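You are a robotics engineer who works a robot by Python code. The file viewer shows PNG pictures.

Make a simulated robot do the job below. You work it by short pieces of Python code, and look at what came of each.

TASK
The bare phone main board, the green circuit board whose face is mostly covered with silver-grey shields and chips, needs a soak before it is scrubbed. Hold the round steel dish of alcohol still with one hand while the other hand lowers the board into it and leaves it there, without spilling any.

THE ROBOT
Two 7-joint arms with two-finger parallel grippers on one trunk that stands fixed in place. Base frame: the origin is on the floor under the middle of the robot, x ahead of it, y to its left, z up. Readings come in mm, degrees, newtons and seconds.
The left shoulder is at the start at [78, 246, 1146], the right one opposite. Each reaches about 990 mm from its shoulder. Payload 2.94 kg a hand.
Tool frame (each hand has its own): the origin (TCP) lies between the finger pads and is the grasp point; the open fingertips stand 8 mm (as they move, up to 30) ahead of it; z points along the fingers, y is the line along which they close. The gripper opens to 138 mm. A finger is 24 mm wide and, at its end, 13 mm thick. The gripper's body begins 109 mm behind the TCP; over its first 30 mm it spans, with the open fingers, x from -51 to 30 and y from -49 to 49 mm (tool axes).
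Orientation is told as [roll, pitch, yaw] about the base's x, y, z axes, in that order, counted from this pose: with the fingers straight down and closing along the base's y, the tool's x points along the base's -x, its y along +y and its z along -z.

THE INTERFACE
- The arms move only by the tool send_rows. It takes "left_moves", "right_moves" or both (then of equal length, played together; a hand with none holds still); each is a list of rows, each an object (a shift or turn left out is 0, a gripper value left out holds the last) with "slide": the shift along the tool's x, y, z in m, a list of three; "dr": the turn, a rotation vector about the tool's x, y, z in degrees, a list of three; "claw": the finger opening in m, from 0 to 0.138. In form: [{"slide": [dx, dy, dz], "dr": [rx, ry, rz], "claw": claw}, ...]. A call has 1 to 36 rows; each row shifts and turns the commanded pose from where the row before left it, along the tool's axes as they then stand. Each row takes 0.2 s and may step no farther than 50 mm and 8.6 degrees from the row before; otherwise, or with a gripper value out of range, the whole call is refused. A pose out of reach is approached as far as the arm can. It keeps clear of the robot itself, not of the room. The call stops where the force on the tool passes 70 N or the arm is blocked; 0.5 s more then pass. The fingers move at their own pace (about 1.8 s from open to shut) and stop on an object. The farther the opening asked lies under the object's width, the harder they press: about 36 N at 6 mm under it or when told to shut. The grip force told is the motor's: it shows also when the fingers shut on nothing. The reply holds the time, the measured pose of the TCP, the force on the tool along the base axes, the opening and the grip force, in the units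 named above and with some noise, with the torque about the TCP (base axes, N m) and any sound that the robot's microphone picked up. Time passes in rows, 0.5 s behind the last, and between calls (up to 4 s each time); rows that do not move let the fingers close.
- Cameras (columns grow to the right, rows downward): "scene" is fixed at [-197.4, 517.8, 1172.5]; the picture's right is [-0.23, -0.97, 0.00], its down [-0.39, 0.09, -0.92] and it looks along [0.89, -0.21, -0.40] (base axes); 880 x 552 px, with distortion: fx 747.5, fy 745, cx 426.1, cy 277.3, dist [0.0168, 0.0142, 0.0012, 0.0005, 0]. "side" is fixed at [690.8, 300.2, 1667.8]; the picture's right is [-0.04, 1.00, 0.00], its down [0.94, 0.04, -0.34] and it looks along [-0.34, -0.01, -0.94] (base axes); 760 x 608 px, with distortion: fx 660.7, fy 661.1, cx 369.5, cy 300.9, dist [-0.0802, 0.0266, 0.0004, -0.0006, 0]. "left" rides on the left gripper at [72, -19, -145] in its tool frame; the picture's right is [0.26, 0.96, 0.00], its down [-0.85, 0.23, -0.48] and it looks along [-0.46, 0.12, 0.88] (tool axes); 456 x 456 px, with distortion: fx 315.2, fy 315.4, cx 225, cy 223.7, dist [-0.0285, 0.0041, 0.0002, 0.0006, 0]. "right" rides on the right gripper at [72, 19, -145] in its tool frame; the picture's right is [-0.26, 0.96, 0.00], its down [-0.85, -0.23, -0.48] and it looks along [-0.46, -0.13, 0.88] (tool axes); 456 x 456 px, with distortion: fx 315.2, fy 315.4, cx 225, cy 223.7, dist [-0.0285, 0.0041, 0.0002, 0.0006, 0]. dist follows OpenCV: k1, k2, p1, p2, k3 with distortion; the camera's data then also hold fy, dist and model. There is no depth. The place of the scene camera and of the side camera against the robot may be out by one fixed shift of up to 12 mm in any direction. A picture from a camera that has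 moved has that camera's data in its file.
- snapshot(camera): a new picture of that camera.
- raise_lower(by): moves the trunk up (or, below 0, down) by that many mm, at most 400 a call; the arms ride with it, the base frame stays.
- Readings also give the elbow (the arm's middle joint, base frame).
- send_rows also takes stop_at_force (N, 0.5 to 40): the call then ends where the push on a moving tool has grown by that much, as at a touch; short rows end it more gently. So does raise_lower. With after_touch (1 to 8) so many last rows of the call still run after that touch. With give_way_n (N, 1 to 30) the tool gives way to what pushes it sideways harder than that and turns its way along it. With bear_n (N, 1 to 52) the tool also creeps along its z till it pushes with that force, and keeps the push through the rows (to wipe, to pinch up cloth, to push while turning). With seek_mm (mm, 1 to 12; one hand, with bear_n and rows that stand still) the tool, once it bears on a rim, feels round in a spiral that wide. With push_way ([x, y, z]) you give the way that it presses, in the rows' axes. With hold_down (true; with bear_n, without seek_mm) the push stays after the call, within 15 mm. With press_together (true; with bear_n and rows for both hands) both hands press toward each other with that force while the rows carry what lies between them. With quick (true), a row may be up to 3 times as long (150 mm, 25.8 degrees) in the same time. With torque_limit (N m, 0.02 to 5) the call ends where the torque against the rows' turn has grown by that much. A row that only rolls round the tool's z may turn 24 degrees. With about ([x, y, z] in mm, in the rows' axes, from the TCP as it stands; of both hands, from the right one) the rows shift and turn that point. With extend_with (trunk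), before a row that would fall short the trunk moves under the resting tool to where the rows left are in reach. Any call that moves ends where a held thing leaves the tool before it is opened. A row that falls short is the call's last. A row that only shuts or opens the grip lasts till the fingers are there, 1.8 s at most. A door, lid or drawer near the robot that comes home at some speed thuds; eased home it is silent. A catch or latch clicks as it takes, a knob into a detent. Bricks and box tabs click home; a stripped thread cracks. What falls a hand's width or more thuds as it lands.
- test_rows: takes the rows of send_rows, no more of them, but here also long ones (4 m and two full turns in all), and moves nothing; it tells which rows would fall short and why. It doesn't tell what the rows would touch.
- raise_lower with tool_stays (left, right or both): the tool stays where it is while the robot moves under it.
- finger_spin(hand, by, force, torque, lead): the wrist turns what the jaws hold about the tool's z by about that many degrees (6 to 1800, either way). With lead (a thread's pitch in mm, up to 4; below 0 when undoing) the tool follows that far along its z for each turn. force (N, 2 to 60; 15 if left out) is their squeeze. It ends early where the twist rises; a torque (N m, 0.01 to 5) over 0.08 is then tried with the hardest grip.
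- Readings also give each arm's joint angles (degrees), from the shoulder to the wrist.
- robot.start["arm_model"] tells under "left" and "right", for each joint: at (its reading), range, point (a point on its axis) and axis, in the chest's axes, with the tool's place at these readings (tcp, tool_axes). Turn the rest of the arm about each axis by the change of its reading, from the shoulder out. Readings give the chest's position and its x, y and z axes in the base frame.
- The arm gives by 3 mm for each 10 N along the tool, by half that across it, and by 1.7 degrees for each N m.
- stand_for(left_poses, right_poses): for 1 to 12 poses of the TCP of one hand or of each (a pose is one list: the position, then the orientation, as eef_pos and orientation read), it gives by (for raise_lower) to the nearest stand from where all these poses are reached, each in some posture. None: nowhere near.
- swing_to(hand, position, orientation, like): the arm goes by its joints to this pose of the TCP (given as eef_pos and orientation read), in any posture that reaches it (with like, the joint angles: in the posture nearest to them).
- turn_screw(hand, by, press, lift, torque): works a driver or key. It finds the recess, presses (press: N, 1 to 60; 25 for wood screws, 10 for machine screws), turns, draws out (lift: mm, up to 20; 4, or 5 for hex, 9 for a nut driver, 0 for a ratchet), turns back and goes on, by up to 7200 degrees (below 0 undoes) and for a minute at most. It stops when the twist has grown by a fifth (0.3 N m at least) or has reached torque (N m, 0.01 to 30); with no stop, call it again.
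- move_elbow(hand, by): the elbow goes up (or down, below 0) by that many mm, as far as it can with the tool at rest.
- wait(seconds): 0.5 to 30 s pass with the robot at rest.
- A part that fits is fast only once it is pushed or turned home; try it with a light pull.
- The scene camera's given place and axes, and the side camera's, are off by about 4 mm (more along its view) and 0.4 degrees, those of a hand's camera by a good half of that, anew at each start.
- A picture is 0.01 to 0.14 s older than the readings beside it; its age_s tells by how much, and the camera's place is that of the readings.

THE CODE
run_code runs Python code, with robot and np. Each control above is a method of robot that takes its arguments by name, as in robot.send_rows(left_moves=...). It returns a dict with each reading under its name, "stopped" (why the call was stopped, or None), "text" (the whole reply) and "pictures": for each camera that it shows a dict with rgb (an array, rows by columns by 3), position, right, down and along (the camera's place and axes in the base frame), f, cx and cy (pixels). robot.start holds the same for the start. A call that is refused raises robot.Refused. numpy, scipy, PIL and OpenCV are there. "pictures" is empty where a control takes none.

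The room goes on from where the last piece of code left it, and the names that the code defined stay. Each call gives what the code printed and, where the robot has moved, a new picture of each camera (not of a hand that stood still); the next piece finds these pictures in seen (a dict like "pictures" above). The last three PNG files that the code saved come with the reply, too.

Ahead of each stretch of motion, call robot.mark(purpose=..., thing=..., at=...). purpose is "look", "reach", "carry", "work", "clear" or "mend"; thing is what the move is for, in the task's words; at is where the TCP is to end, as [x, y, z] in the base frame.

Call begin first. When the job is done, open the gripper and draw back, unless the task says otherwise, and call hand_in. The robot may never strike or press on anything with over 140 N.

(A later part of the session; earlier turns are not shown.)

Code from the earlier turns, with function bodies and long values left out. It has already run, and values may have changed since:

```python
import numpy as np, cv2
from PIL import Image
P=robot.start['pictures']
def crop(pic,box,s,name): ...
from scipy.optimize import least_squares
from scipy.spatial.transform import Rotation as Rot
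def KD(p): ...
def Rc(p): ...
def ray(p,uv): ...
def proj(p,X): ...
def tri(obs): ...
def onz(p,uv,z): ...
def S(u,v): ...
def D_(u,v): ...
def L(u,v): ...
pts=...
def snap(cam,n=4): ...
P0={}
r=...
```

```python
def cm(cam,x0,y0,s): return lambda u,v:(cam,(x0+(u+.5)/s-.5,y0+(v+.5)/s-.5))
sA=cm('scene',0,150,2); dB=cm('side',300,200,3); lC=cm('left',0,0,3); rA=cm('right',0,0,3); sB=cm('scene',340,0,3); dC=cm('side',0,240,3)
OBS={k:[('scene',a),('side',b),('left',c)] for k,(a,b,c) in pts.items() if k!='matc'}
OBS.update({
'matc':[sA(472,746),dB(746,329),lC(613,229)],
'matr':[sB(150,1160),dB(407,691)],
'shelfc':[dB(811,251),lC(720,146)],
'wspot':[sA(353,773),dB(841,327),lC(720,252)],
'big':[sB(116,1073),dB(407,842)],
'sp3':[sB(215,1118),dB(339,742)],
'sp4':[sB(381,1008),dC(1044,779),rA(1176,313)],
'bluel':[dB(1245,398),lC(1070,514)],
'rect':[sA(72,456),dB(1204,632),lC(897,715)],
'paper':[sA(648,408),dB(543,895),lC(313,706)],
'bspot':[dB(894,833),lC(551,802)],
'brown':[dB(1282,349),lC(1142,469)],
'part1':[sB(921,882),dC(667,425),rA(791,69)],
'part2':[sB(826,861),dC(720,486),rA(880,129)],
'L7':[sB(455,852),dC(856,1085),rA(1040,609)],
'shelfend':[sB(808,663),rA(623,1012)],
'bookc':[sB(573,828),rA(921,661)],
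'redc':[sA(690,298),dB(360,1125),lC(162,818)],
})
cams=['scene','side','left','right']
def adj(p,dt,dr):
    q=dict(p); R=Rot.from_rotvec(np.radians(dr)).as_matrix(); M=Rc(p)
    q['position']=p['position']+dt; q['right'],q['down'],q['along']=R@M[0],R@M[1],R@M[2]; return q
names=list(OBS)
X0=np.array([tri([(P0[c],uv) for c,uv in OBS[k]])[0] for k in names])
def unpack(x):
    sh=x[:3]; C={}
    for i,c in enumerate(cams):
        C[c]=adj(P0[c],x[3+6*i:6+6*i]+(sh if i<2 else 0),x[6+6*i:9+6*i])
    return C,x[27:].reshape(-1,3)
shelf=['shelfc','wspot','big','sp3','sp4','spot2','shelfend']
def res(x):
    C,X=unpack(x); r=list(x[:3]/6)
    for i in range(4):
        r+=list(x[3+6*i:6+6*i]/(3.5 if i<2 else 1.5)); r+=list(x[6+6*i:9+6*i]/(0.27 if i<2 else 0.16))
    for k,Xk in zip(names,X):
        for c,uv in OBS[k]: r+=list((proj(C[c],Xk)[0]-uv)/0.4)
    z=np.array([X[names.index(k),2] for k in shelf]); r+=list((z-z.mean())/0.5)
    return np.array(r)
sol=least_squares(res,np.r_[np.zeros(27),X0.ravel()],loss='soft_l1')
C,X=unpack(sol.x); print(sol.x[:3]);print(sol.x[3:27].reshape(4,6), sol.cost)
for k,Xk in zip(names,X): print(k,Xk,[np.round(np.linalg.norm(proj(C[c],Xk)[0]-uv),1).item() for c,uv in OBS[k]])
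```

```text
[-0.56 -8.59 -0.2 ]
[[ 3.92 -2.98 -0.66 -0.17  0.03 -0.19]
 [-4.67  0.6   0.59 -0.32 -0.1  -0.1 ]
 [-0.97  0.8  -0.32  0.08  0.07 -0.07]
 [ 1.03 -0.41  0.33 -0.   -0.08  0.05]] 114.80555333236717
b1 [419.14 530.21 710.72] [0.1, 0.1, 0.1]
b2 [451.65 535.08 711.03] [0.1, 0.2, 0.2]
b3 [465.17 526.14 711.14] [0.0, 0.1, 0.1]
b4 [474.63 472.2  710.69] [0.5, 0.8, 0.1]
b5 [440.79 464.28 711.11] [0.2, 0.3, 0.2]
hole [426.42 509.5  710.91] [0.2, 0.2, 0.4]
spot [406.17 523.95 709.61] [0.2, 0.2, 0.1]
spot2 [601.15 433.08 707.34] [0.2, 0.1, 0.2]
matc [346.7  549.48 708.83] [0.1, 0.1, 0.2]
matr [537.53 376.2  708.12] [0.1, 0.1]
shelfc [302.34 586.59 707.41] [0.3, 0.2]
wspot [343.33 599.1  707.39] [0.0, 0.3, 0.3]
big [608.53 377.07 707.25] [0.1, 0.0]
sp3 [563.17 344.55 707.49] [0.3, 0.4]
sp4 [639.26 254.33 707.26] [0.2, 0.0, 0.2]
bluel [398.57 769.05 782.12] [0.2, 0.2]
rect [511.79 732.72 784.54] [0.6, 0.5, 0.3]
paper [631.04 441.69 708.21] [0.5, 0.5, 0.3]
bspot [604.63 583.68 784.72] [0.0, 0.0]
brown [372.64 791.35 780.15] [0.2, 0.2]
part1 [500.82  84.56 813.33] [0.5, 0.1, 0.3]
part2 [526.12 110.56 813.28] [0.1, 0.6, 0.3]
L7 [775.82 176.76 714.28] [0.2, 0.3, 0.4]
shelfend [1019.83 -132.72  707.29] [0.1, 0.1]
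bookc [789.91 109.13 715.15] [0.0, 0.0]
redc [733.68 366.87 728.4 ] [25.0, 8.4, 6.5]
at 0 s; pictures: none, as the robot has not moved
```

```python
del OBS['redc']; names=list(OBS)
X0=np.array([tri([(P0[c],uv) for c,uv in OBS[k]])[0] for k in names])
sol=least_squares(res,np.r_[np.zeros(27),X0.ravel()],loss='soft_l1')
C,X=unpack(sol.x); print(sol.x[:3]);print(sol.x[3:27].reshape(4,6), sol.cost)
LM=dict(zip(names,X))
for k,Xk in zip(names,X): print(k,Xk)
rim={'scene':[S(176,272),S(210,203),S(300,153),S(410,136),S(520,150),S(585,186),S(604,226),S(575,280),S(500,326),S(420,349),S(330,358),S(250,348),S(200,318)],
'side':[D_(296,655),D_(325,565),D_(390,496),D_(480,474),D_(580,503),D_(655,580),D_(685,690),D_(500,870),D_(400,843),D_(325,760)],
'left':[L(217,618),L(250,523),L(380,467),L(490,503),L(560,585),L(579,655),L(540,745),L(420,799),L(300,762),L(238,690)]}
def rr(x):
    r=[]
    for c,l in rim.items():
        for uv in l: r.append(np.linalg.norm(onz(C[c],uv,x[2])[:2]-x[:2])-x[3])
    return r
s=least_squares(rr,[530,510,740,45]); print('dish',s.x,np.array(rr(s.x))); dish=s.x
print('bottom front', [np.linalg.norm(onz(C['scene'],uv,709.3)[:2]-dish[:2]) for uv in (S(360,456),S(450,446),S(270,442),S(540,406))])
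print('liq line', [(z,np.linalg.norm(onz(C['scene'],S(375,204),z)[:2]-dish[:2]).round(1),np.linalg.norm(onz(C['left'],L(415,752),z)[:2]-dish[:2]).round(1)) for z in (712,716,720,724,728)])
print('floor line', [(z,np.linalg.norm(onz(C['scene'],S(400,227),z)[:2]-dish[:2]).round(1),np.linalg.norm(onz(C['left'],L(425,738),z)[:2]-dish[:2]).round(1),np.linalg.norm(onz(C['side'],D_(632,700),z)[:2]-dish[:2]).round(1)) for z in (710,712,716,720,724,728)])
# desk edge
for uv in (dB(1003,546),dB(636,931),dB(1062,483),dB(1370,168),dB(365,1215)): print('edge',onz(C['side'],uv[1],780))
for uv in (lC(805,545),lC(400,762),lC(895,500),lC(1335,282)): print('edgeL',onz(C['left'],uv[1],780))
for uv in (sA(0,607),sA(1062,42),sA(500,342)): print('edgeS',onz(C['scene'],uv[1],780))
print('lip end',tri([(C['scene'],sB(186,1197)[1]),(C['side'],dC(1286,521)[1])]))
print('cable',tri([(C['scene'],sB(260,1003)[1]),(C['side'],dC(1125,803)[1]),(C['right'],rA(1285,308)[1])]))
print('left partition foot',onz(C['side'],(497,291),0),onz(C['side'],(488,283),0))
for z in (700,800,900,1000): print(z,onz(C['side'],(569,99),z),onz(C['side'],(584,114),z),onz(C['side'],(665,17),z))
def circ(c,r,z,n=60):
    t=np.linspace(0,2*np.pi,n); return np.c_[c[0]+r*np.cos(t),c[1]+r*np.sin(t),np.full(n,z)]
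def over(p,box,s,polys,name):
    im=np.array(Image.fromarray(p['rgb']).crop(box).resize(((box[2]-box[0])*s,(box[3]-box[1])*s),Image.BICUBIC))
    for Q in polys:
        uv=(proj(p,Q)-box[:2]+.5)*s-.5
        if len(uv)==1: cv2.circle(im,tuple(int(a) for a in uv[0]),4,(255,255,0),1)
        else: cv2.polylines(im,[np.round(uv).astype(np.int32)],False,(0,255,0),1)
    Image.fromarray(im).save(name)
crop(C['scene'],(205,345,335,480),9,'a.png')
# ortho view
def ortho(p,z,x0,x1,y0,y1,s):
    xs=np.arange(x1,x0,-1/s); ys=np.arange(y1,y0,-1/s)
    G=np.stack(np.meshgrid(xs,ys,indexing='ij'),-1); G=np.dstack([G,np.full(G.shape[:2],z)])
    uv=proj(p,G.reshape(-1,3)).reshape(G.shape[0],G.shape[1],2).astype(np.float32)
    return cv2.remap(p['rgb'],uv[...,0],uv[...,1],cv2.INTER_CUBIC)
Image.fromarray(np.hstack([ortho(C[c],711,400,500,450,550,6) for c in ('scene','side','left')])).save('b.png')
```

```text
[-1.17 -9.34 -0.36]
[[ 2.92 -2.37 -0.77 -0.14 -0.01 -0.15]
 [-3.99  0.25  0.64 -0.24 -0.07 -0.12]
 [-0.64  0.74 -0.35  0.16  0.18 -0.07]
 [ 0.74 -0.36  0.38 -0.   -0.08  0.09]] 16.43235830357165
b1 [418.66 530.75 710.15]
b2 [451.2  535.63 710.49]
b3 [464.72 526.69 710.61]
b4 [474.17 472.72 710.17]
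b5 [440.32 464.76 710.56]
hole [425.94 510.02 710.35]
spot [405.67 524.48 709.03]
spot2 [600.75 433.56 706.84]
matc [346.15 550.03 708.21]
matr [537.18 376.58 707.64]
shelfc [301.77 587.21 706.92]
wspot [342.75 599.71 706.82]
big [608.24 377.46 706.79]
sp3 [562.83 344.91 707.01]
sp4 [638.95 254.65 706.81]
bluel [398.21 769.65 782.  ]
rect [511.48 733.47 784.07]
paper [630.67 442.25 707.74]
bspot [604.36 584.15 783.98]
brown [372.27 791.99 780.07]
part1 [500.46  84.65 812.89]
part2 [525.77 110.68 812.86]
L7 [775.52 177.09 714.05]
shelfend [1020.26 -132.52  706.82]
bookc [789.84 109.46 714.78]
dish [538.67 523.44 738.52  46.02] [-0.27  0.66  2.02  0.6  -0.72 -0.41  0.36  0.08 -0.14 -0.1   0.87  1.66  0.26  0.06 -0.92  0.18  0.28  0.11 -0.38 -0.33  0.22  0.78 -0.34 -0.05  0.55  0.63
 -0.6  -1.6  -0.65 -1.27 -0.23 -0.39 -0.91]
bottom front [np.float64(39.83553776954345), np.float64(40.17539710530149), np.float64(40.62502831447915), np.float64(40.17466731812696)]
liq line [(712, np.float64(63.0), np.float64(46.4)), (716, np.float64(56.1), np.float64(44.1)), (720, np.float64(49.1), np.float64(41.8)), (724, np.float64(42.2), np.float64(39.6)), (728, np.float64(35.3), np.float64(37.4))]
floor line [(710, np.float64(54.2), np.float64(42.8), np.float64(41.0)), (712, np.float64(50.8), np.float64(41.7), np.float64(40.5)), (716, np.float64(44.0), np.float64(39.5), np.float64(39.4)), (720, np.float64(37.1), np.float64(37.4), np.float64(38.3)), (724, np.float64(30.3), np.float64(35.2), np.float64(37.2)), (728, np.float64(23.5), np.float64(33.1), np.float64(36.2))]
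edge [473.25 645.48 780.  ]
edge [648.6  470.12 780.  ]
edge [442.31 676.41 780.  ]
edge [274.67 852.38 780.  ]
edge [766.44 355.02 780.  ]
edgeL [442.51 664.25 780.  ]
edgeL [603.07 506.86 780.  ]
edgeL [412.92 695.01 780.  ]
edgeL [284.18 829.58 780.  ]
edgeS [394.3  735.78 780.  ]
edgeS [1132.94  -14.8   780.  ]
edgeS [598.16 527.36 780.  ]
lip end (array([512.86, 366.88, 704.71]), array([0.45, 0.45]))
cable (array([648.84, 300.77, 710.85]), array([5.92, 7.98, 2.51]))
left partition foot [ 48.53 604.08   0.  ] [ 26.25 580.17   0.  ]
700 [-53.32 612.61 700.  ] [-22.72 636.93 700.  ] [-253.29  812.64  700.  ]
800 [ 23.01 579.4  800.  ] [ 50.45 601.2  800.  ] [-156.3   758.77  800.  ]
900 [ 99.35 546.19 900.  ] [123.62 565.48 900.  ] [-59.31 704.89 900.  ]
1000 [ 175.68  512.98 1000.  ] [ 196.8   529.76 1000.  ] [  37.68  651.02 1000.  ]
at 0 s; pictures: a.png, b.png
```

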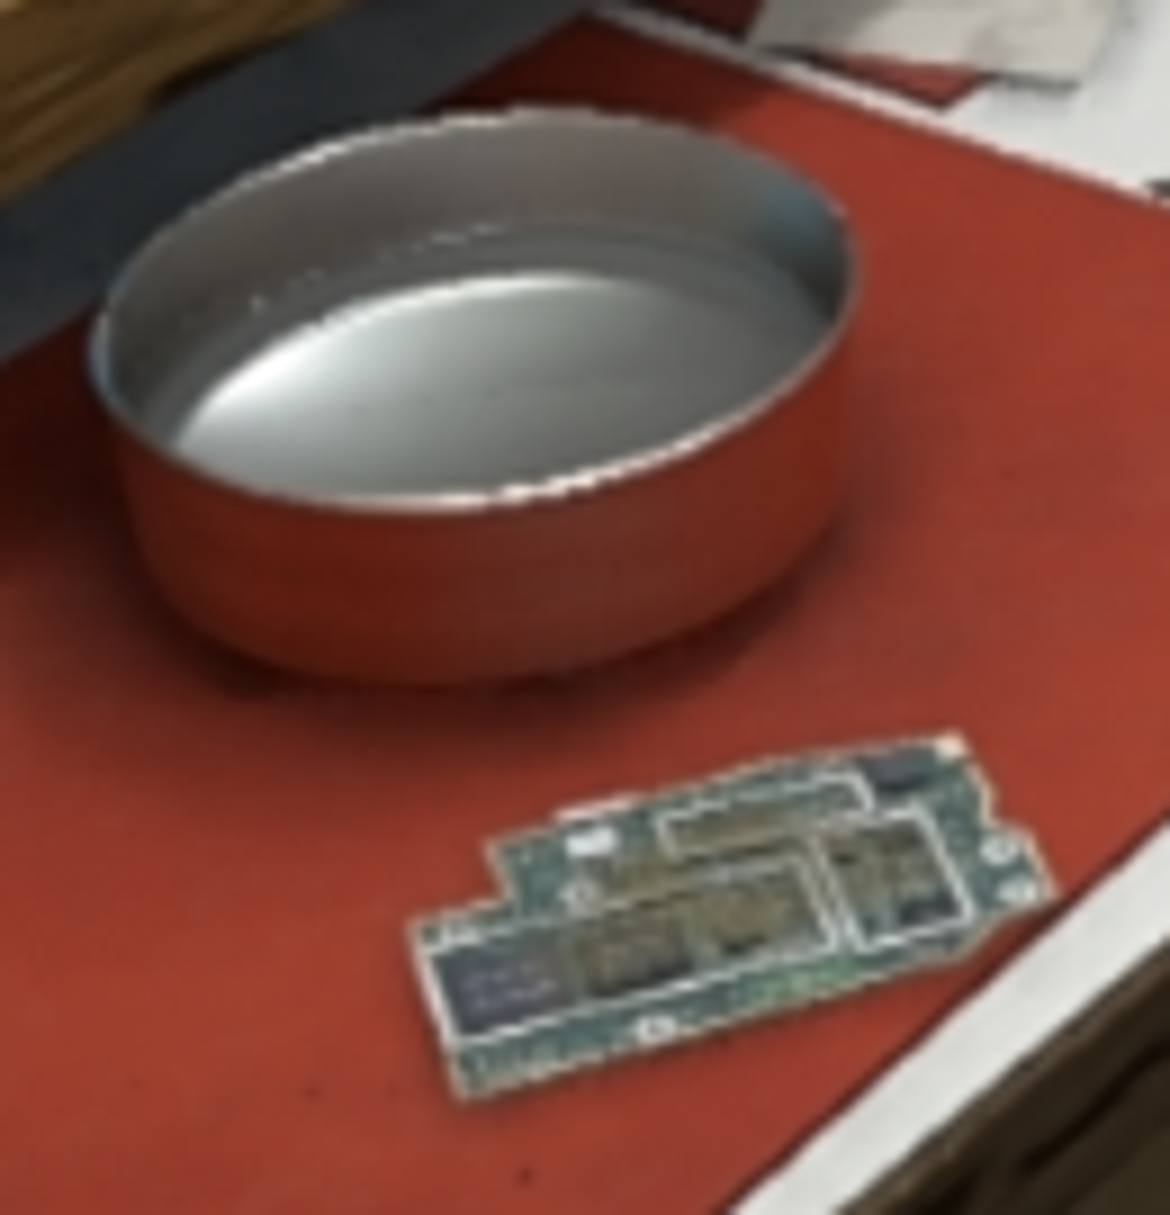

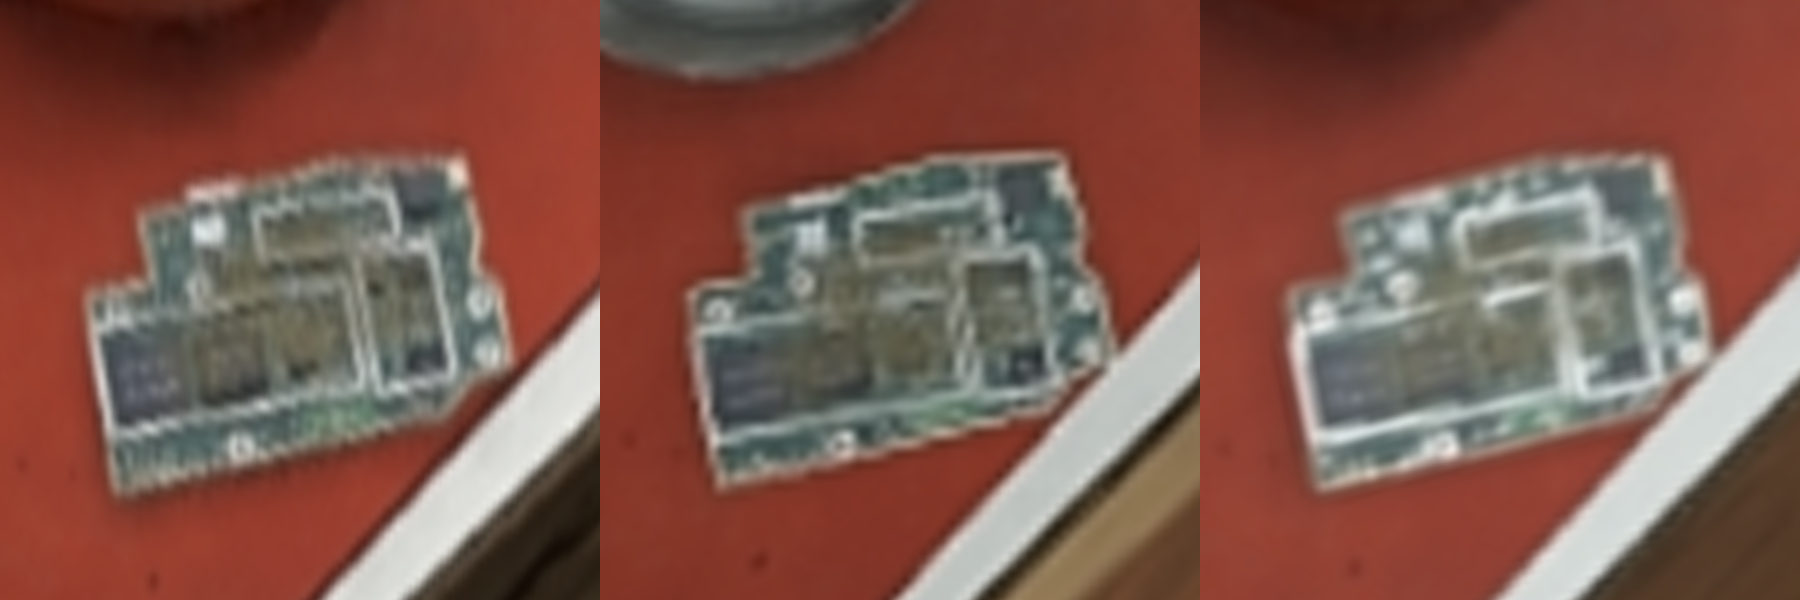

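```python
R0=np.diag([-1.,1,-1])
def Rof(o): return Rot.from_euler('xyz',o,degrees=True).as_matrix()@R0
def oof(R): return Rot.from_matrix(R@R0).as_euler('xyz',degrees=True)
# board outline from ortho pictures
for c in ('scene','side','left'):
    s=6; im=ortho(C[c],710.5,400,500,450,550,s).astype(float)
    red=(im[...,0]-im[...,1])/(im[...,0]+im[...,1]+1)
    m=(red<0.22).astype(np.uint8)
    ii,jj=np.mgrid[:600,:600]; xx=500-ii/s; yy=550-jj/s
    m[(xx>480)|(xx+yy<903.5)|(yy<462)]=0
    cs,_=cv2.findContours(m,cv2.RETR_EXTERNAL,cv2.CHAIN_APPROX_NONE); cc=max(cs,key=cv2.contourArea)
    Q=np.c_[500-cc[:,0,1]/s,550-cc[:,0,0]/s].astype(np.float32)
    print(c,cv2.minEnclosingCircle(Q),cv2.minAreaRect(Q))
    print(cv2.approxPolyDP(Q,0.8,True)[:,0].round(1).tolist())
for h in (45,55,65):
  for p in (25,35,45):
    z=Rof([0,-(90-p),h])[:,2]
    pos=np.array([dish[0],dish[1],724])-z*10
    r=robot.stand_for(right_poses=[list(pos)+[0,-(90-p),h]],left_poses=[[446,501,737,0,0,-77],[538,523,738,0,0,-135],[538,523,800,0,0,-135]])
    print(h,p,r['text'])
crop(C['side'],(480,350,680,540),6,'a.png')
crop(C['scene'],(0,0,330,200),4,'b.png')
crop(C['side'],(560,0,760,310),4,'c.png')
```

```text
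scene ((446.25, 501.75), 40.440216064453125) ((448.870849609375, 501.9645690917969), (48.751731872558594, 71.4389419555664), 13.303426742553711)
[[474.0, 472.29998779296875], [475.0, 473.5], [474.70001220703125, 494.70001220703125], [470.79998779296875, 508.20001220703125], [470.20001220703125, 517.7999877929688], [467.29998779296875, 520.5], [465.70001220703125, 526.2999877929688], [461.5, 527.2000122070312], [455.5, 526.2000122070312], [452.79998779296875, 534.7000122070312], [450.29998779296875, 536.0], [418.5, 531.2000122070312], [417.70001220703125, 528.0], [429.79998779296875, 476.70001220703125], [436.0, 470.70001220703125], [437.5, 466.0], [440.20001220703125, 464.20001220703125], [451.20001220703125, 465.79998779296875], [457.5, 469.79998779296875], [463.29998779296875, 469.70001220703125]]
side ((446.16668701171875, 501.58331298828125), 40.03348922729492) ((447.52056884765625, 499.24359130859375), (52.58561325073242, 73.43049621582031), 5.282876968383789)
[[473.5, 472.29998779296875], [475.0, 474.79998779296875], [474.29998779296875, 494.79998779296875], [465.5, 526.0], [463.0, 527.0], [455.0, 526.2000122070312], [453.20001220703125, 533.0], [451.0, 535.7999877929688], [434.70001220703125, 534.5], [418.79998779296875, 530.7999877929688], [420.70001220703125, 516.7999877929688], [430.70001220703125, 474.79998779296875], [422.79998779296875, 480.70001220703125], [441.5, 462.0], [443.5, 462.0], [442.79998779296875, 463.29998779296875], [453.20001220703125, 466.20001220703125], [456.5, 469.20001220703125], [464.5, 469.20001220703125]]
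left ((446.25, 501.5), 40.395450592041016) ((445.1343994140625, 499.2972106933594), (55.842857360839844, 72.97958374023438), 10.109246253967285)
[[473.70001220703125, 471.79998779296875], [475.20001220703125, 476.0], [474.5, 493.70001220703125], [465.20001220703125, 526.2999877929688], [463.0, 527.2999877929688], [456.79998779296875, 525.7999877929688], [454.79998779296875, 526.5], [452.79998779296875, 534.5], [450.5, 536.0], [442.20001220703125, 535.7999877929688], [418.79998779296875, 531.2000122070312], [418.20001220703125, 527.2000122070312], [430.20001220703125, 476.20001220703125], [427.5, 476.70001220703125], [419.5, 484.0], [441.5, 462.0], [443.79998779296875, 462.0], [443.20001220703125, 463.5], [453.20001220703125, 465.70001220703125], [457.20001220703125, 469.0], [463.0, 468.79998779296875]]
45 25 by: -300.0
45 35 by: -300.0
45 45 by: -300.0
55 25 by: -300.0
55 35 by: -300.0
55 45 by: -300.0
65 25 by: -300.0
65 35 by: -300.0
65 45 by: -300.0
at 0 s; pictures: scene, side, a.png, b.png, c.png
```

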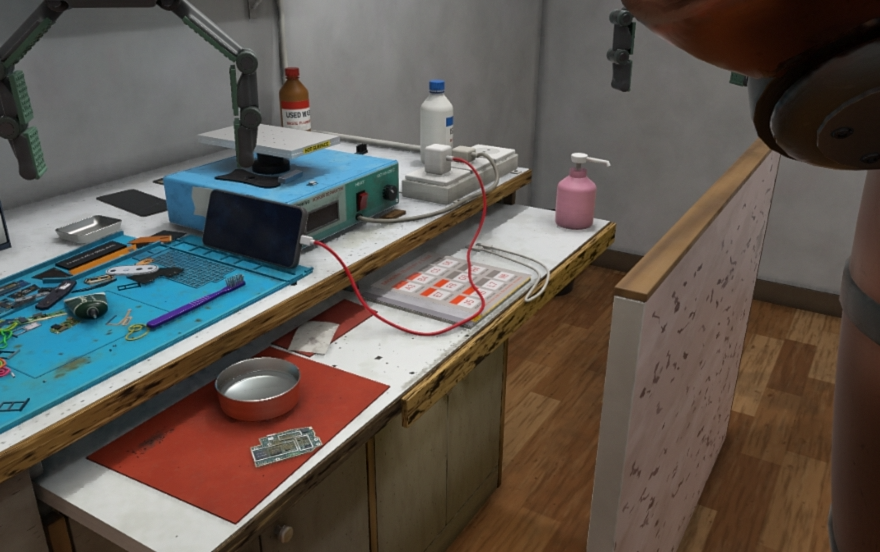

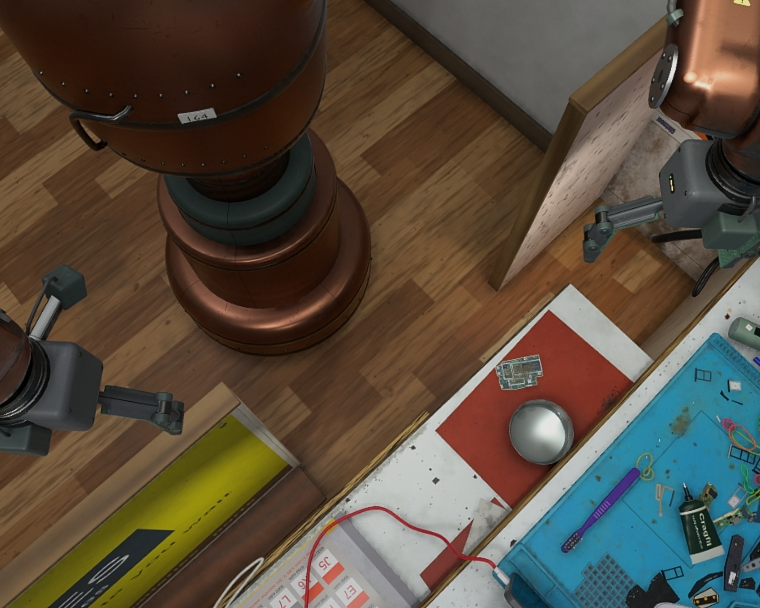

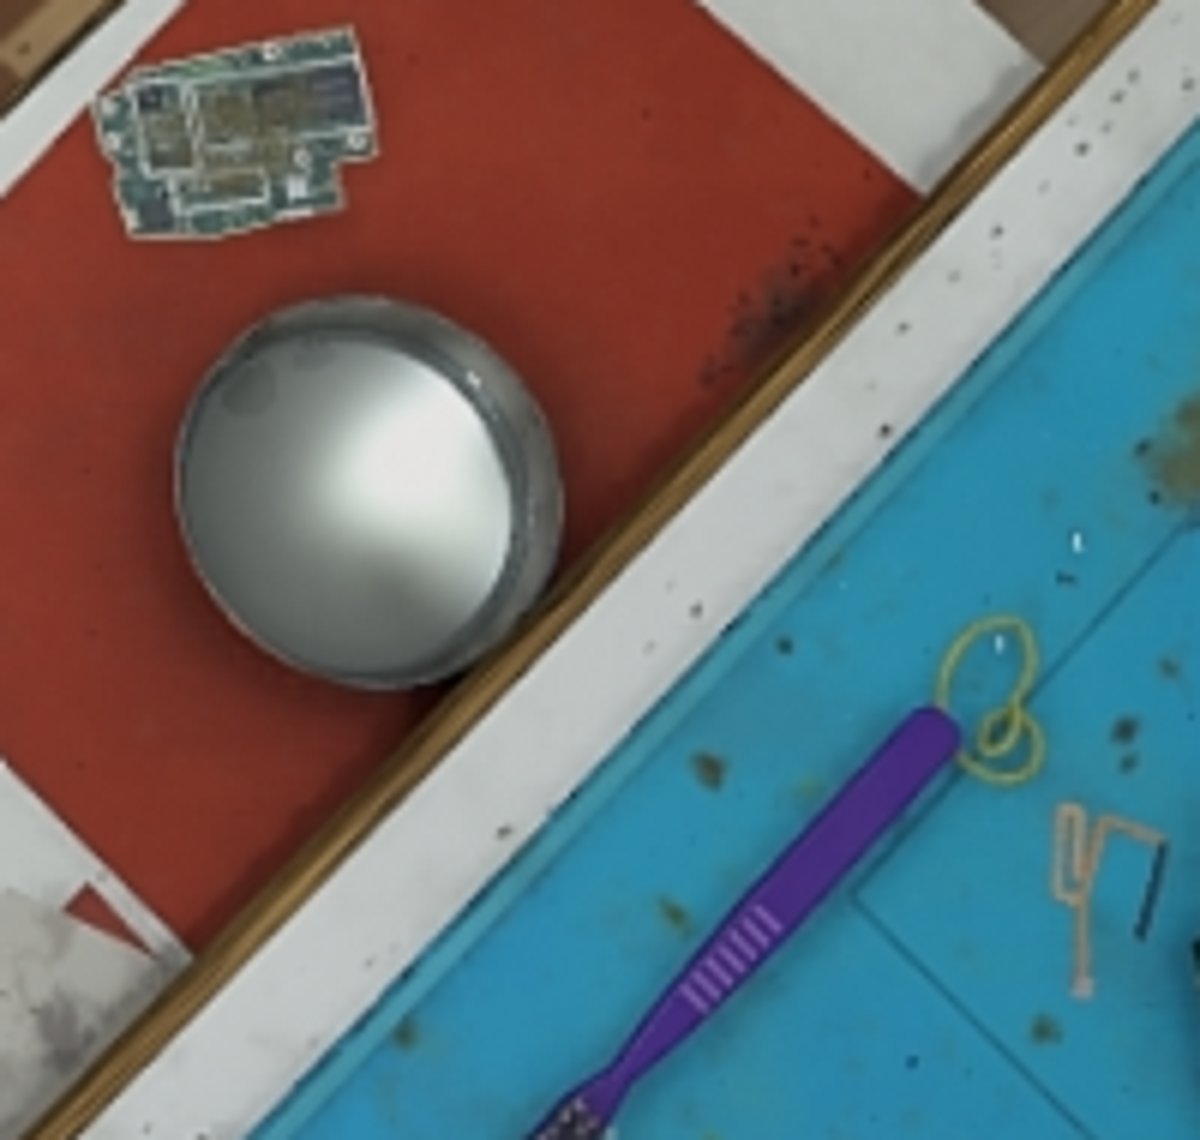

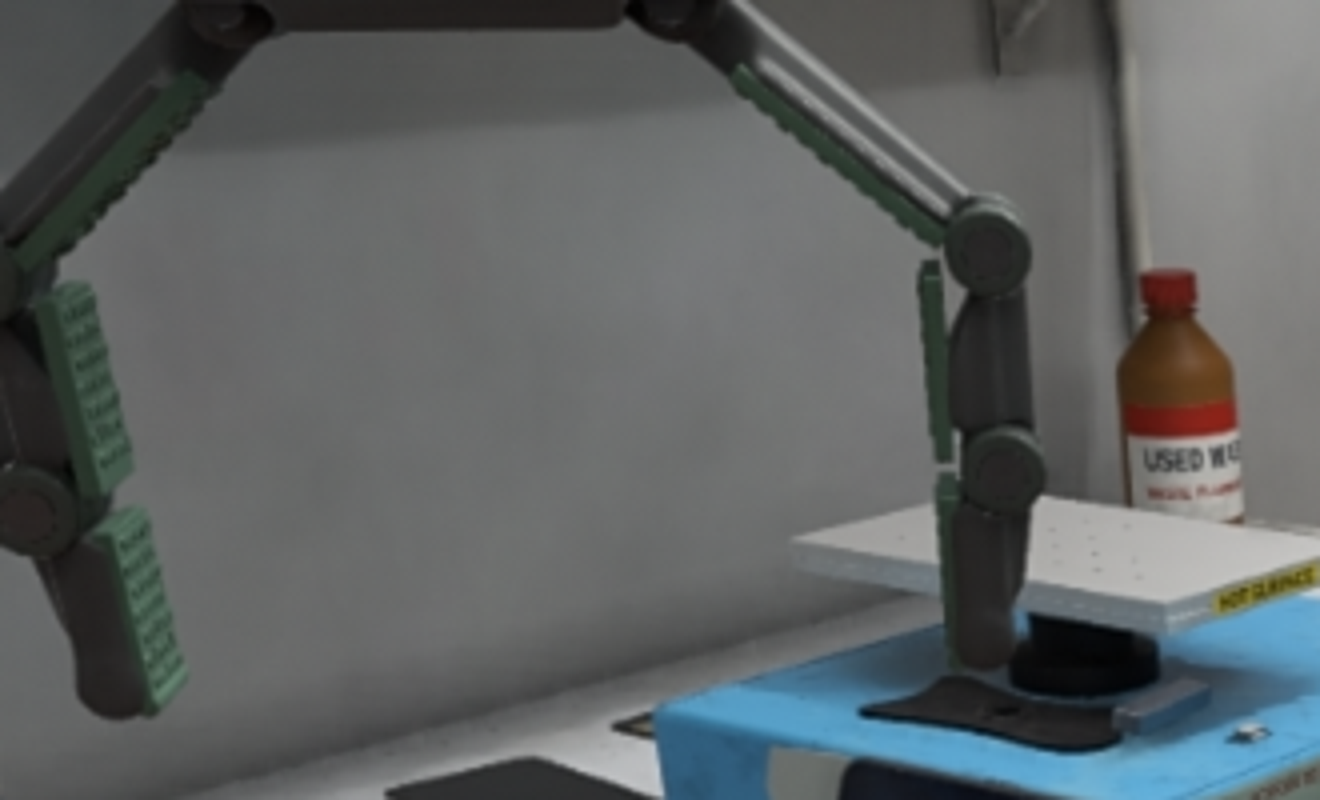

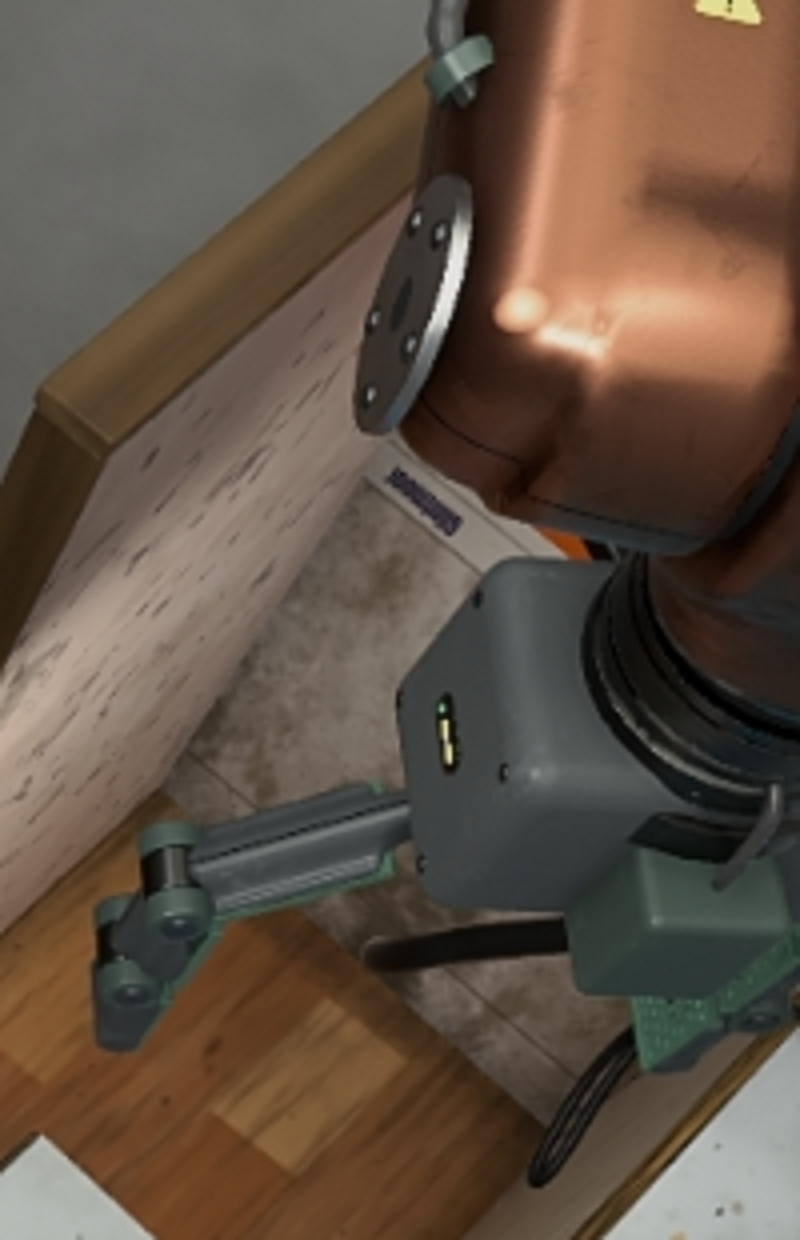

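```python
import time
t=time.time()
for yaw in (-77,103):
    print('L board',yaw,robot.stand_for(left_poses=[[446,501,737,0,0,yaw]])['text'], '| R',robot.stand_for(right_poses=[[446,501,737,0,0,yaw]])['text'])
for yaw in (-135,-105,-77,-45,0,45,103):
    print('L dish',yaw,robot.stand_for(left_poses=[[538,523,738,0,0,yaw]])['text'],'| R',robot.stand_for(right_poses=[[538,523,738,0,0,yaw]])['text'])
print(time.time()-t)
for h in (45,60,75,90,110):
  out=[]
  for p in (10,20,30,45):
    z=Rof([0,-(90-p),h])[:,2]
    pos=np.array([dish[0],dish[1],726])-z*12
    r=robot.stand_for(right_poses=[list(pos)+[0,-(90-p),h]])
    out.append((p,r.get('by')))
  print(h,out,time.time()-t)
```

```text
L board -77 by: 0.0 | R by: None
L board 103 by: 0.0 | R by: None
L dish -135 by: 0.0 | R by: None
L dish -105 by: 0.0 | R by: None
L dish -77 by: 0.0 | R by: None
L dish -45 by: 0.0 | R by: None
L dish 0 by: 0.0 | R by: None
L dish 45 by: 0.0 | R by: None
L dish 103 by: 0.0 | R by: None
2.1325795650482178
45 [(10, -300.0), (20, -300.0), (30, -300.0), (45, -300.0)] 2.6122379302978516
60 [(10, -300.0), (20, -300.0), (30, -300.0), (45, -300.0)] 3.0874109268188477
75 [(10, -300.0), (20, -300.0), (30, -300.0), (45, -300.0)] 3.5635712146759033
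90 [(10, -300.0), (20, -300.0), (30, -300.0), (45, -300.0)] 4.040593862533569
110 [(10, -300.0), (20, -300.0), (30, -300.0), (45, None)] 4.51878023147583
at 0 s; pictures: scene, side
```

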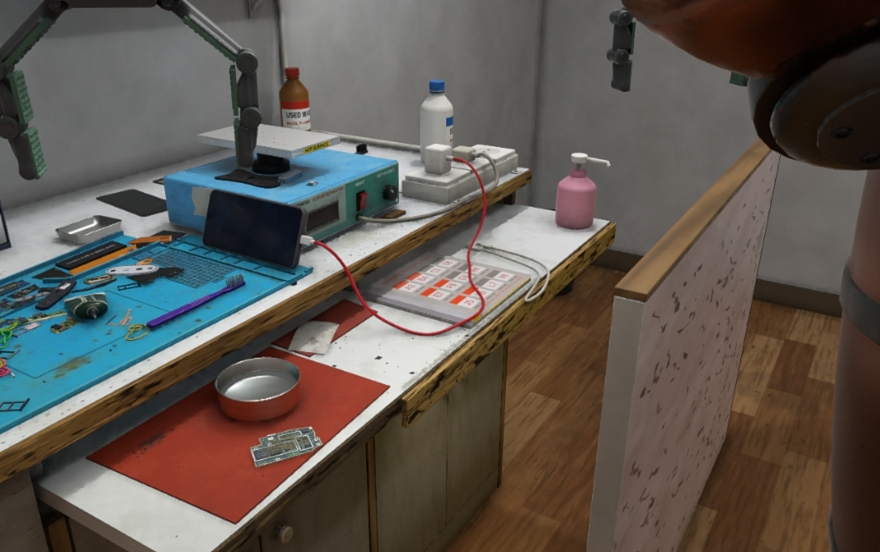

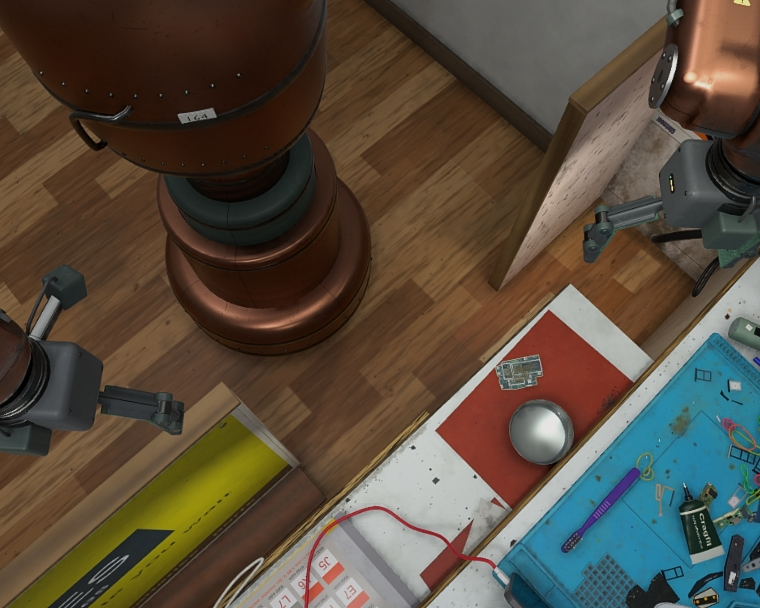

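```python
AM=robot.start['arm_model']
state=dict(robot.start)
def chest(st): return np.array(st['chest position'],float),np.array(st['chest axes'],float).T
def fk(hand,q,ch):
    m=AM[hand]; R=np.eye(3); t=np.zeros(3); P_=[]
    for i in range(7):
        p=np.array(m['point'][i]); a=np.array(m['axis'][i]); a=a/np.linalg.norm(a)
        P_.append(R@p+t)
        Ri=Rot.from_rotvec(a*np.radians(q[i]-m['at'][i])).as_matrix()
        t=t+R@(p-Ri@p); R=R@Ri
    c,Rch=ch
    return c+Rch@(R@np.array(m['tcp'])+t),Rch@R@np.array(m['tool_axes']).T,c+np.array(P_)@Rch.T
def ik(hand,pos,R,ch,q0,w=0.02):
    rg=np.array(AM[hand]['range'])
    def f(q):
        p,Rq,_=fk(hand,q,ch); return np.r_[p-pos,np.degrees(Rot.from_matrix(Rq@R.T).as_rotvec())*4,(q-q0)*w]
    s=least_squares(f,np.clip(q0,rg[:,0]+2.1,rg[:,1]-2.1),bounds=(rg[:,0]+2,rg[:,1]-2))
    return s.x,np.linalg.norm(s.fun[:3]),np.linalg.norm(s.fun[3:6])/4
for h in ('left','right'): print(fk(h,AM[h]['at'],chest(state)))
def rows_between(poses,claws=None):
    out=[]
    for i in range(1,len(poses)):
        p0,Ra=poses[i-1]; p1,Rb=poses[i]
        r={'slide':(Ra.T@(p1-p0)/1000).tolist(),'dr':np.degrees(Rot.from_matrix(Ra.T@Rb).as_rotvec()).tolist()}
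        if claws is not None and claws[i-1] is not None: r['claw']=claws[i-1]/1000
        out.append(r)
    return out
def cur(h,st=None):
    st=st or state; return np.array(st[h+'_eef_pos'],float),Rof(st[h+'_orientation'])
for h,p in ((50,35),(60,30)):
    R=Rof([0,-(90-p),h]); pos=np.array([dish[0],dish[1],726])-R[:,2]*12
    print(robot.test_rows(right_moves=rows_between([cur('right'),(pos-R[:,2]*100,R),(pos,R)]))['text'])
    for dz in (0,-100,-200,-300):
        c,Rch=chest(state); ch=(c+[0,0,dz],Rch)
        q,e,er=ik('right',pos,R,ch,np.array(AM['right']['at'])); print(dz,q,round(e,1),round(er,1),fk('right',q,ch)[2][[3,5]].round().tolist())
```

```text
(array([ 386.43,  588.81, 1027.51]), array([[-1., -0., -0.],
       [-0.,  1.,  0.],
       [ 0.,  0., -1.]]), array([[  59.83,  174.21, 1140.14],
       [  78.02,  245.62, 1146.42],
       [  54.91,  340.53, 1201.7 ],
       [  31.88,  568.76, 1332.48],
       [ 146.69,  572.91, 1327.03],
       [ 386.42,  588.8 , 1284.5 ],
       [ 386.38,  588.78, 1229.47]]))
(array([ 587.9 ,   21.6 , 1035.72]), array([[-1., -0., -0.],
       [-0.,  1.,  0.],
       [ 0.,  0., -1.]]), array([[  59.95, -175.69, 1140.08],
       [  83.89, -241.47, 1163.99],
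       [ 190.55, -266.02, 1189.05],
       [ 446.33, -292.58, 1248.88],
       [ 527.85, -213.54, 1267.26],
       [ 588.09,   21.5 , 1292.79],
       [ 588.05,   21.58, 1237.76]]))
right hand would fall short: row 2 (row 2: joint 2 at its end (1 is at the shoulder); short by 36.0 mm and 0.0 degrees; the last pose is in reach with the trunk moved by -100.0 mm; with extend_with the robot looks for a place from which the rows are in reach)
0 [  79.25  -21.    -75.33   38.96 -153.45   29.09 -129.51] 34.0 4.0 [[340.0, -13.0, 1008.0], [400.0, 310.0, 884.0]]
-100 [  94.87  -21.    -77.9    39.38 -138.11   35.24 -127.79] 9.2 1.4 [[351.0, 11.0, 983.0], [399.0, 341.0, 880.0]]
-200 [ 111.36  -17.75  -83.26   41.09 -118.29   37.48 -127.26] 0.0 0.0 [[353.0, 21.0, 969.0], [397.0, 355.0, 880.0]]
-300 [ 119.12  -13.12  -77.59   42.9  -109.67   42.6  -133.63] 0.0 0.0 [[356.0, 12.0, 924.0], [397.0, 355.0, 880.0]]
right hand would fall short: row 2 (row 2: joint 2 at its end (1 is at the shoulder); short by 18.0 mm and 0.0 degrees; the last pose is in reach with the trunk moved by -100.0 mm; with extend_with the robot looks for a place from which the rows are in reach)
0 [  77.54  -21.    -76.34   33.41 -144.59   16.55 -144.62] 23.1 1.4 [[338.0, -16.0, 999.0], [418.0, 297.0, 865.0]]
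-100 [  96.55  -19.13  -87.38   37.79 -128.08   20.82 -133.33] 0.0 0.0 [[359.0, 4.0, 989.0], [422.0, 322.0, 861.0]]
-200 [ 105.08  -12.57  -81.55   47.21 -121.94   28.2  -135.25] 0.0 0.0 [[382.0, -13.0, 949.0], [422.0, 322.0, 861.0]]
-300 [ 112.63   -8.21  -76.15   49.62 -112.     33.59 -141.84] 0.0 0.0 [[386.0, -22.0, 904.0], [422.0, 322.0, 861.0]]
at 0 s; pictures: scene, side
```

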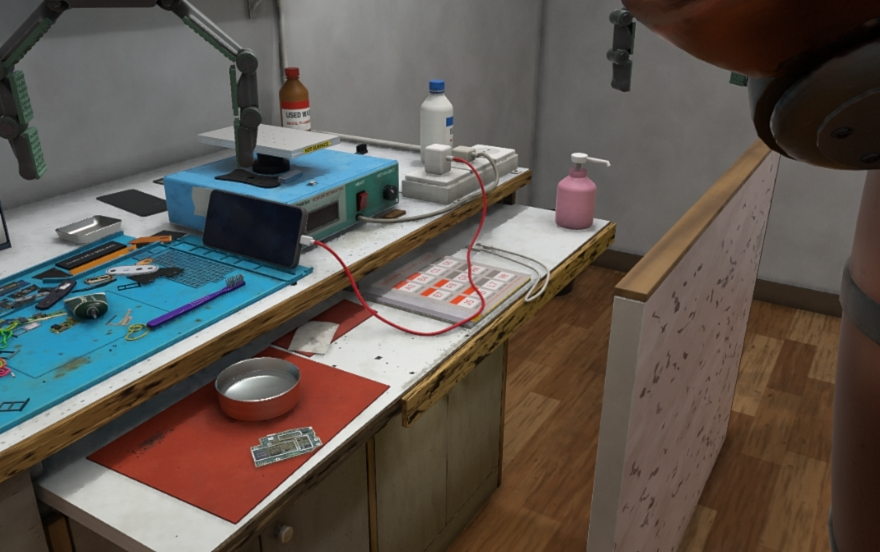

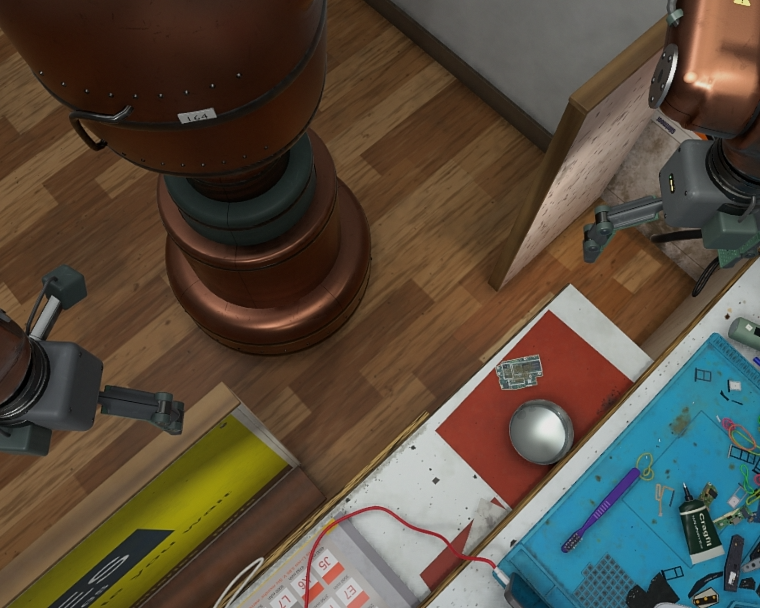

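```python
def upd(r):
    global state
    state={**state,**{k:v for k,v in r.items() if k not in('pictures',)}}
    print(r['text']); return r
robot.mark(purpose='reach',thing='phone main board',at=[386,590,866])
r=upd(robot.raise_lower(by=-160))
```

```text
time: 2.7
left_eef_pos: [387.3, 588.5, 866.9]
left_orientation: [0.0, 0.1, 0.0]
left_contact_force: [-0.6, -0.3, -0.2]
left_wrist_torque: [0.01, 0.04, 0.01]
left_opening: 138.0
left_gripper_force: 0.3
left_joint angles: [54.9, 142.2, -52.0, 123.2, 126.9, -69.3, 2.9]
left_elbow: [51.6, 515.4, 1226.3]
right_eef_pos: [588.9, 22.6, 875.8]
right_orientation: [0.0, 0.0, 0.0]
right_contact_force: [0.6, 0.6, -0.4]
right_wrist_torque: [0.03, 0.03, -0.03]
right_opening: 138.0
right_gripper_force: 0.0
right_joint angles: [108.4, 38.5, -63.4, 84.6, -83.3, 102.3, -109.1]
right_elbow: [508.8, -308.3, 1054.8]
trunk travel left (down, up): [-153.0, 581.0]
chest position: [97.0, -0.6, 981.4]
chest axes: [[0.9626, -0.0001, -0.2708], [0.0, 1.0, -0.0004], [0.2708, 0.0004, 0.9626]]
at 3 s; pictures: scene, right, left, side
```

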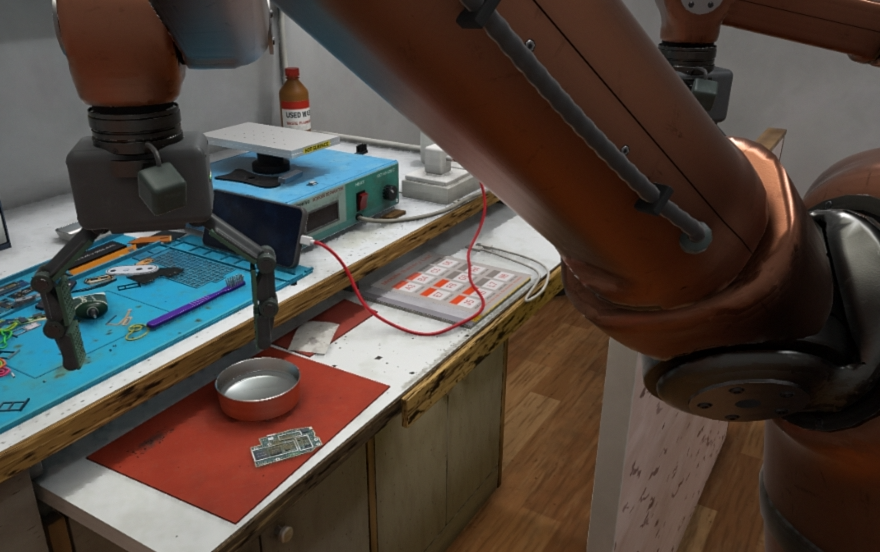

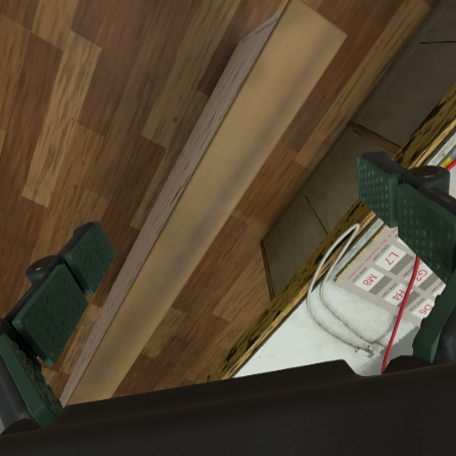

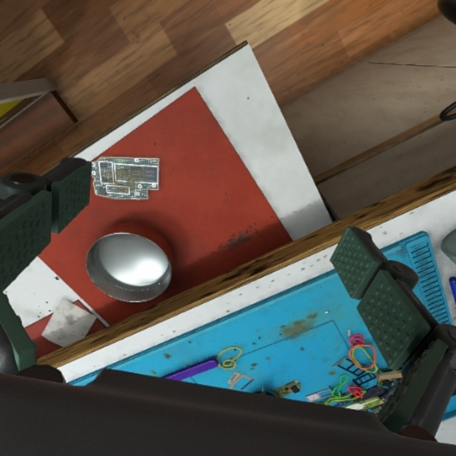

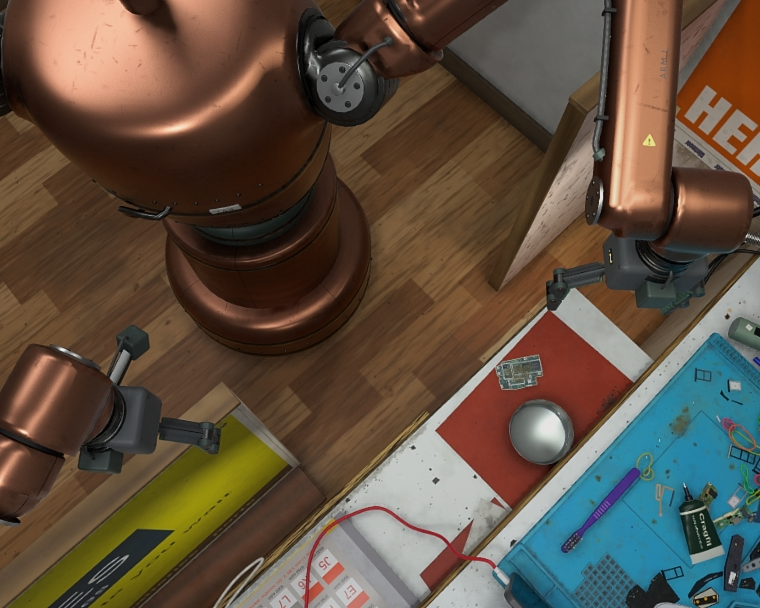

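```python
P1={}
for c in ('scene','side','left'): P1[c],_=snap(c,4)
st1=dict(state)
crop(P1['left'],(70,140,200,320),7,'a.png')
# finger profile from first scene picture
sF=cm('scene',0,0,4)
def onplane(p,uv,n,d0):
    o,d=ray(p,uv); n=np.array(n,float); return o+d*(d0-o@n)/(d@n)
for nm,uv in dict(tip_in=(948,662),tip_bot=(984,670),tip_out=(1017,640),neck_out=(1016,612),dist_top_in=(936,478),dist_out=(1030,520),k1_out=(1046,470),mid_in=(930,460),mid_out=(1031,400),midtop_in=(918,265),k2_out=(1031,250),k2c=(987,253),k0c=(668,5)).items():
    print(nm,onplane(C['scene'],sF(*uv)[1],[1,0,0],386.3-11)-[386.3,589.3,1026.8])
dA=cm('side',480,350,6)
for uv in ((1160,0),(600,580),(60,1140)): 
    e=onz(C['side'],dA(*uv)[1],780); print('top edge',e,e[0]+e[1])
ch=chest(state)
for h in (45,50,55,60):
  for p in (22,28):
    R=Rof([0,-(90-p),h]); pos=np.array([dish[0],dish[1],728])-R[:,2]*10
    for back in (170,0):
        q,e,er=ik('right',pos-R[:,2]*back,R,ch,np.array(state['right_joint angles'])); print(h,p,back,q.round(),round(e,1),round(er,1),fk('right',q,ch)[2][[3,5]].round().tolist())
    print(robot.test_rows(right_moves=rows_between([cur('right'),(pos-R[:,2]*170,R),(pos,R)]))['text'])
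for y2 in (-120,-135,-160):
    print(robot.test_rows(left_moves=rows_between([cur('left'),(np.array([449,501,780.]),Rof([0,0,-77])),(np.array([449,501,737.]),Rof([0,0,-77])),(np.array([449,501,790.]),Rof([0,0,-77])),(np.array([538,523,790.]),Rof([0,0,y2])),(np.array([538,523,737.]),Rof([0,0,y2]))]))['text'])
```

```text
tip_in [-11.   -70.1   -4.78]
tip_bot [-11.   -76.56  -6.72]
tip_out [-11.   -83.17  -1.26]
neck_out [-11.   -83.46   4.14]
dist_top_in [-11.   -71.34  30.03]
dist_out [-11.   -87.56  21.46]
k1_out [-11.   -91.27  30.65]
mid_in [-11.   -70.61  33.38]
mid_out [-11.   -89.68  43.6 ]
midtop_in [-11.   -72.02  68.25]
k2_out [-11.   -92.03  70.34]
k2c [-11.   -84.25  70.02]
k0c [-11.   -35.25 112.28]
top edge [425.26 705.96 780.  ] 1131.2172154849445
top edge [563.91 563.62 780.  ] 1127.523630093182
top edge [686.06 440.93 780.  ] 1126.9855963376544
45 22 170 [ 116.   -6.  -80.   99. -159.   81.  -84.] 0.0 0.0 [[453.0, -28.0, 1005.0], [252.0, 237.0, 892.0]]
45 22 0 [ 112.  -19.  -84.   58. -160.   53.  -92.] 0.0 0.0 [[406.0, 25.0, 958.0], [364.0, 348.0, 828.0]]
every row is in reach
45 28 170 [ 118.   -5.  -76.   95. -149.   78.  -90.] 0.0 0.0 [[454.0, -31.0, 1024.0], [266.0, 251.0, 933.0]]
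45 28 0 [ 114.  -19.  -82.   55. -149.   51. -100.] 0.0 0.0 [[404.0, 28.0, 970.0], [372.0, 357.0, 853.0]]
every row is in reach
50 22 170 [ 111.   -1.  -79.  103. -161.   76.  -90.] 0.0 0.0 [[474.0, -63.0, 987.0], [278.0, 213.0, 892.0]]
50 22 0 [ 109.  -15.  -82.   61. -162.   48.  -97.] 0.0 0.0 [[422.0, 6.0, 948.0], [380.0, 334.0, 828.0]]
every row is in reach
50 28 170 [ 114.   -0.  -75.   99. -150.   73.  -96.] 0.0 0.0 [[473.0, -61.0, 1009.0], [291.0, 228.0, 933.0]]
50 28 0 [ 111.  -16.  -81.   57. -150.   47. -105.] 0.0 0.0 [[419.0, 11.0, 962.0], [387.0, 343.0, 853.0]]
every row is in reach
55 22 170 [ 106.    4.  -77.  105. -162.   69.  -96.] 0.0 0.0 [[490.0, -98.0, 969.0], [306.0, 191.0, 892.0]]
55 22 0 [ 105.  -13.  -80.   63. -162.   43. -103.] 0.0 0.0 [[434.0, -12.0, 935.0], [397.0, 321.0, 828.0]]
every row is in reach
55 28 170 [ 110.    4.  -74.  101. -150.   67. -102.] 0.0 0.0 [[488.0, -93.0, 993.0], [317.0, 207.0, 933.0]]
55 28 0 [ 109.  -13.  -80.   59. -149.   42. -112.] 0.0 0.0 [[431.0, -4.0, 954.0], [403.0, 330.0, 853.0]]
every row is in reach
60 22 170 [ 101.    8.  -75.  107. -161.   62. -105.] 0.0 0.0 [[500.0, -134.0, 943.0], [336.0, 172.0, 892.0]]
60 22 0 [ 102.  -10.  -78.   64. -160.   37. -111.] 0.0 0.0 [[444.0, -28.0, 923.0], [415.0, 309.0, 828.0]]
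every row is in reach
60 28 170 [ 106.    8.  -72.  102. -149.   61. -110.] 0.0 0.0 [[499.0, -123.0, 977.0], [346.0, 189.0, 933.0]]
60 28 0 [ 107.  -11.  -79.   59. -145.   37. -119.] 0.0 0.0 [[441.0, -17.0, 946.0], [421.0, 319.0, 853.0]]
every row is in reach
every row is in reach
every row is in reach
every row is in reach
at 3 s; pictures: scene, side, a.png
```

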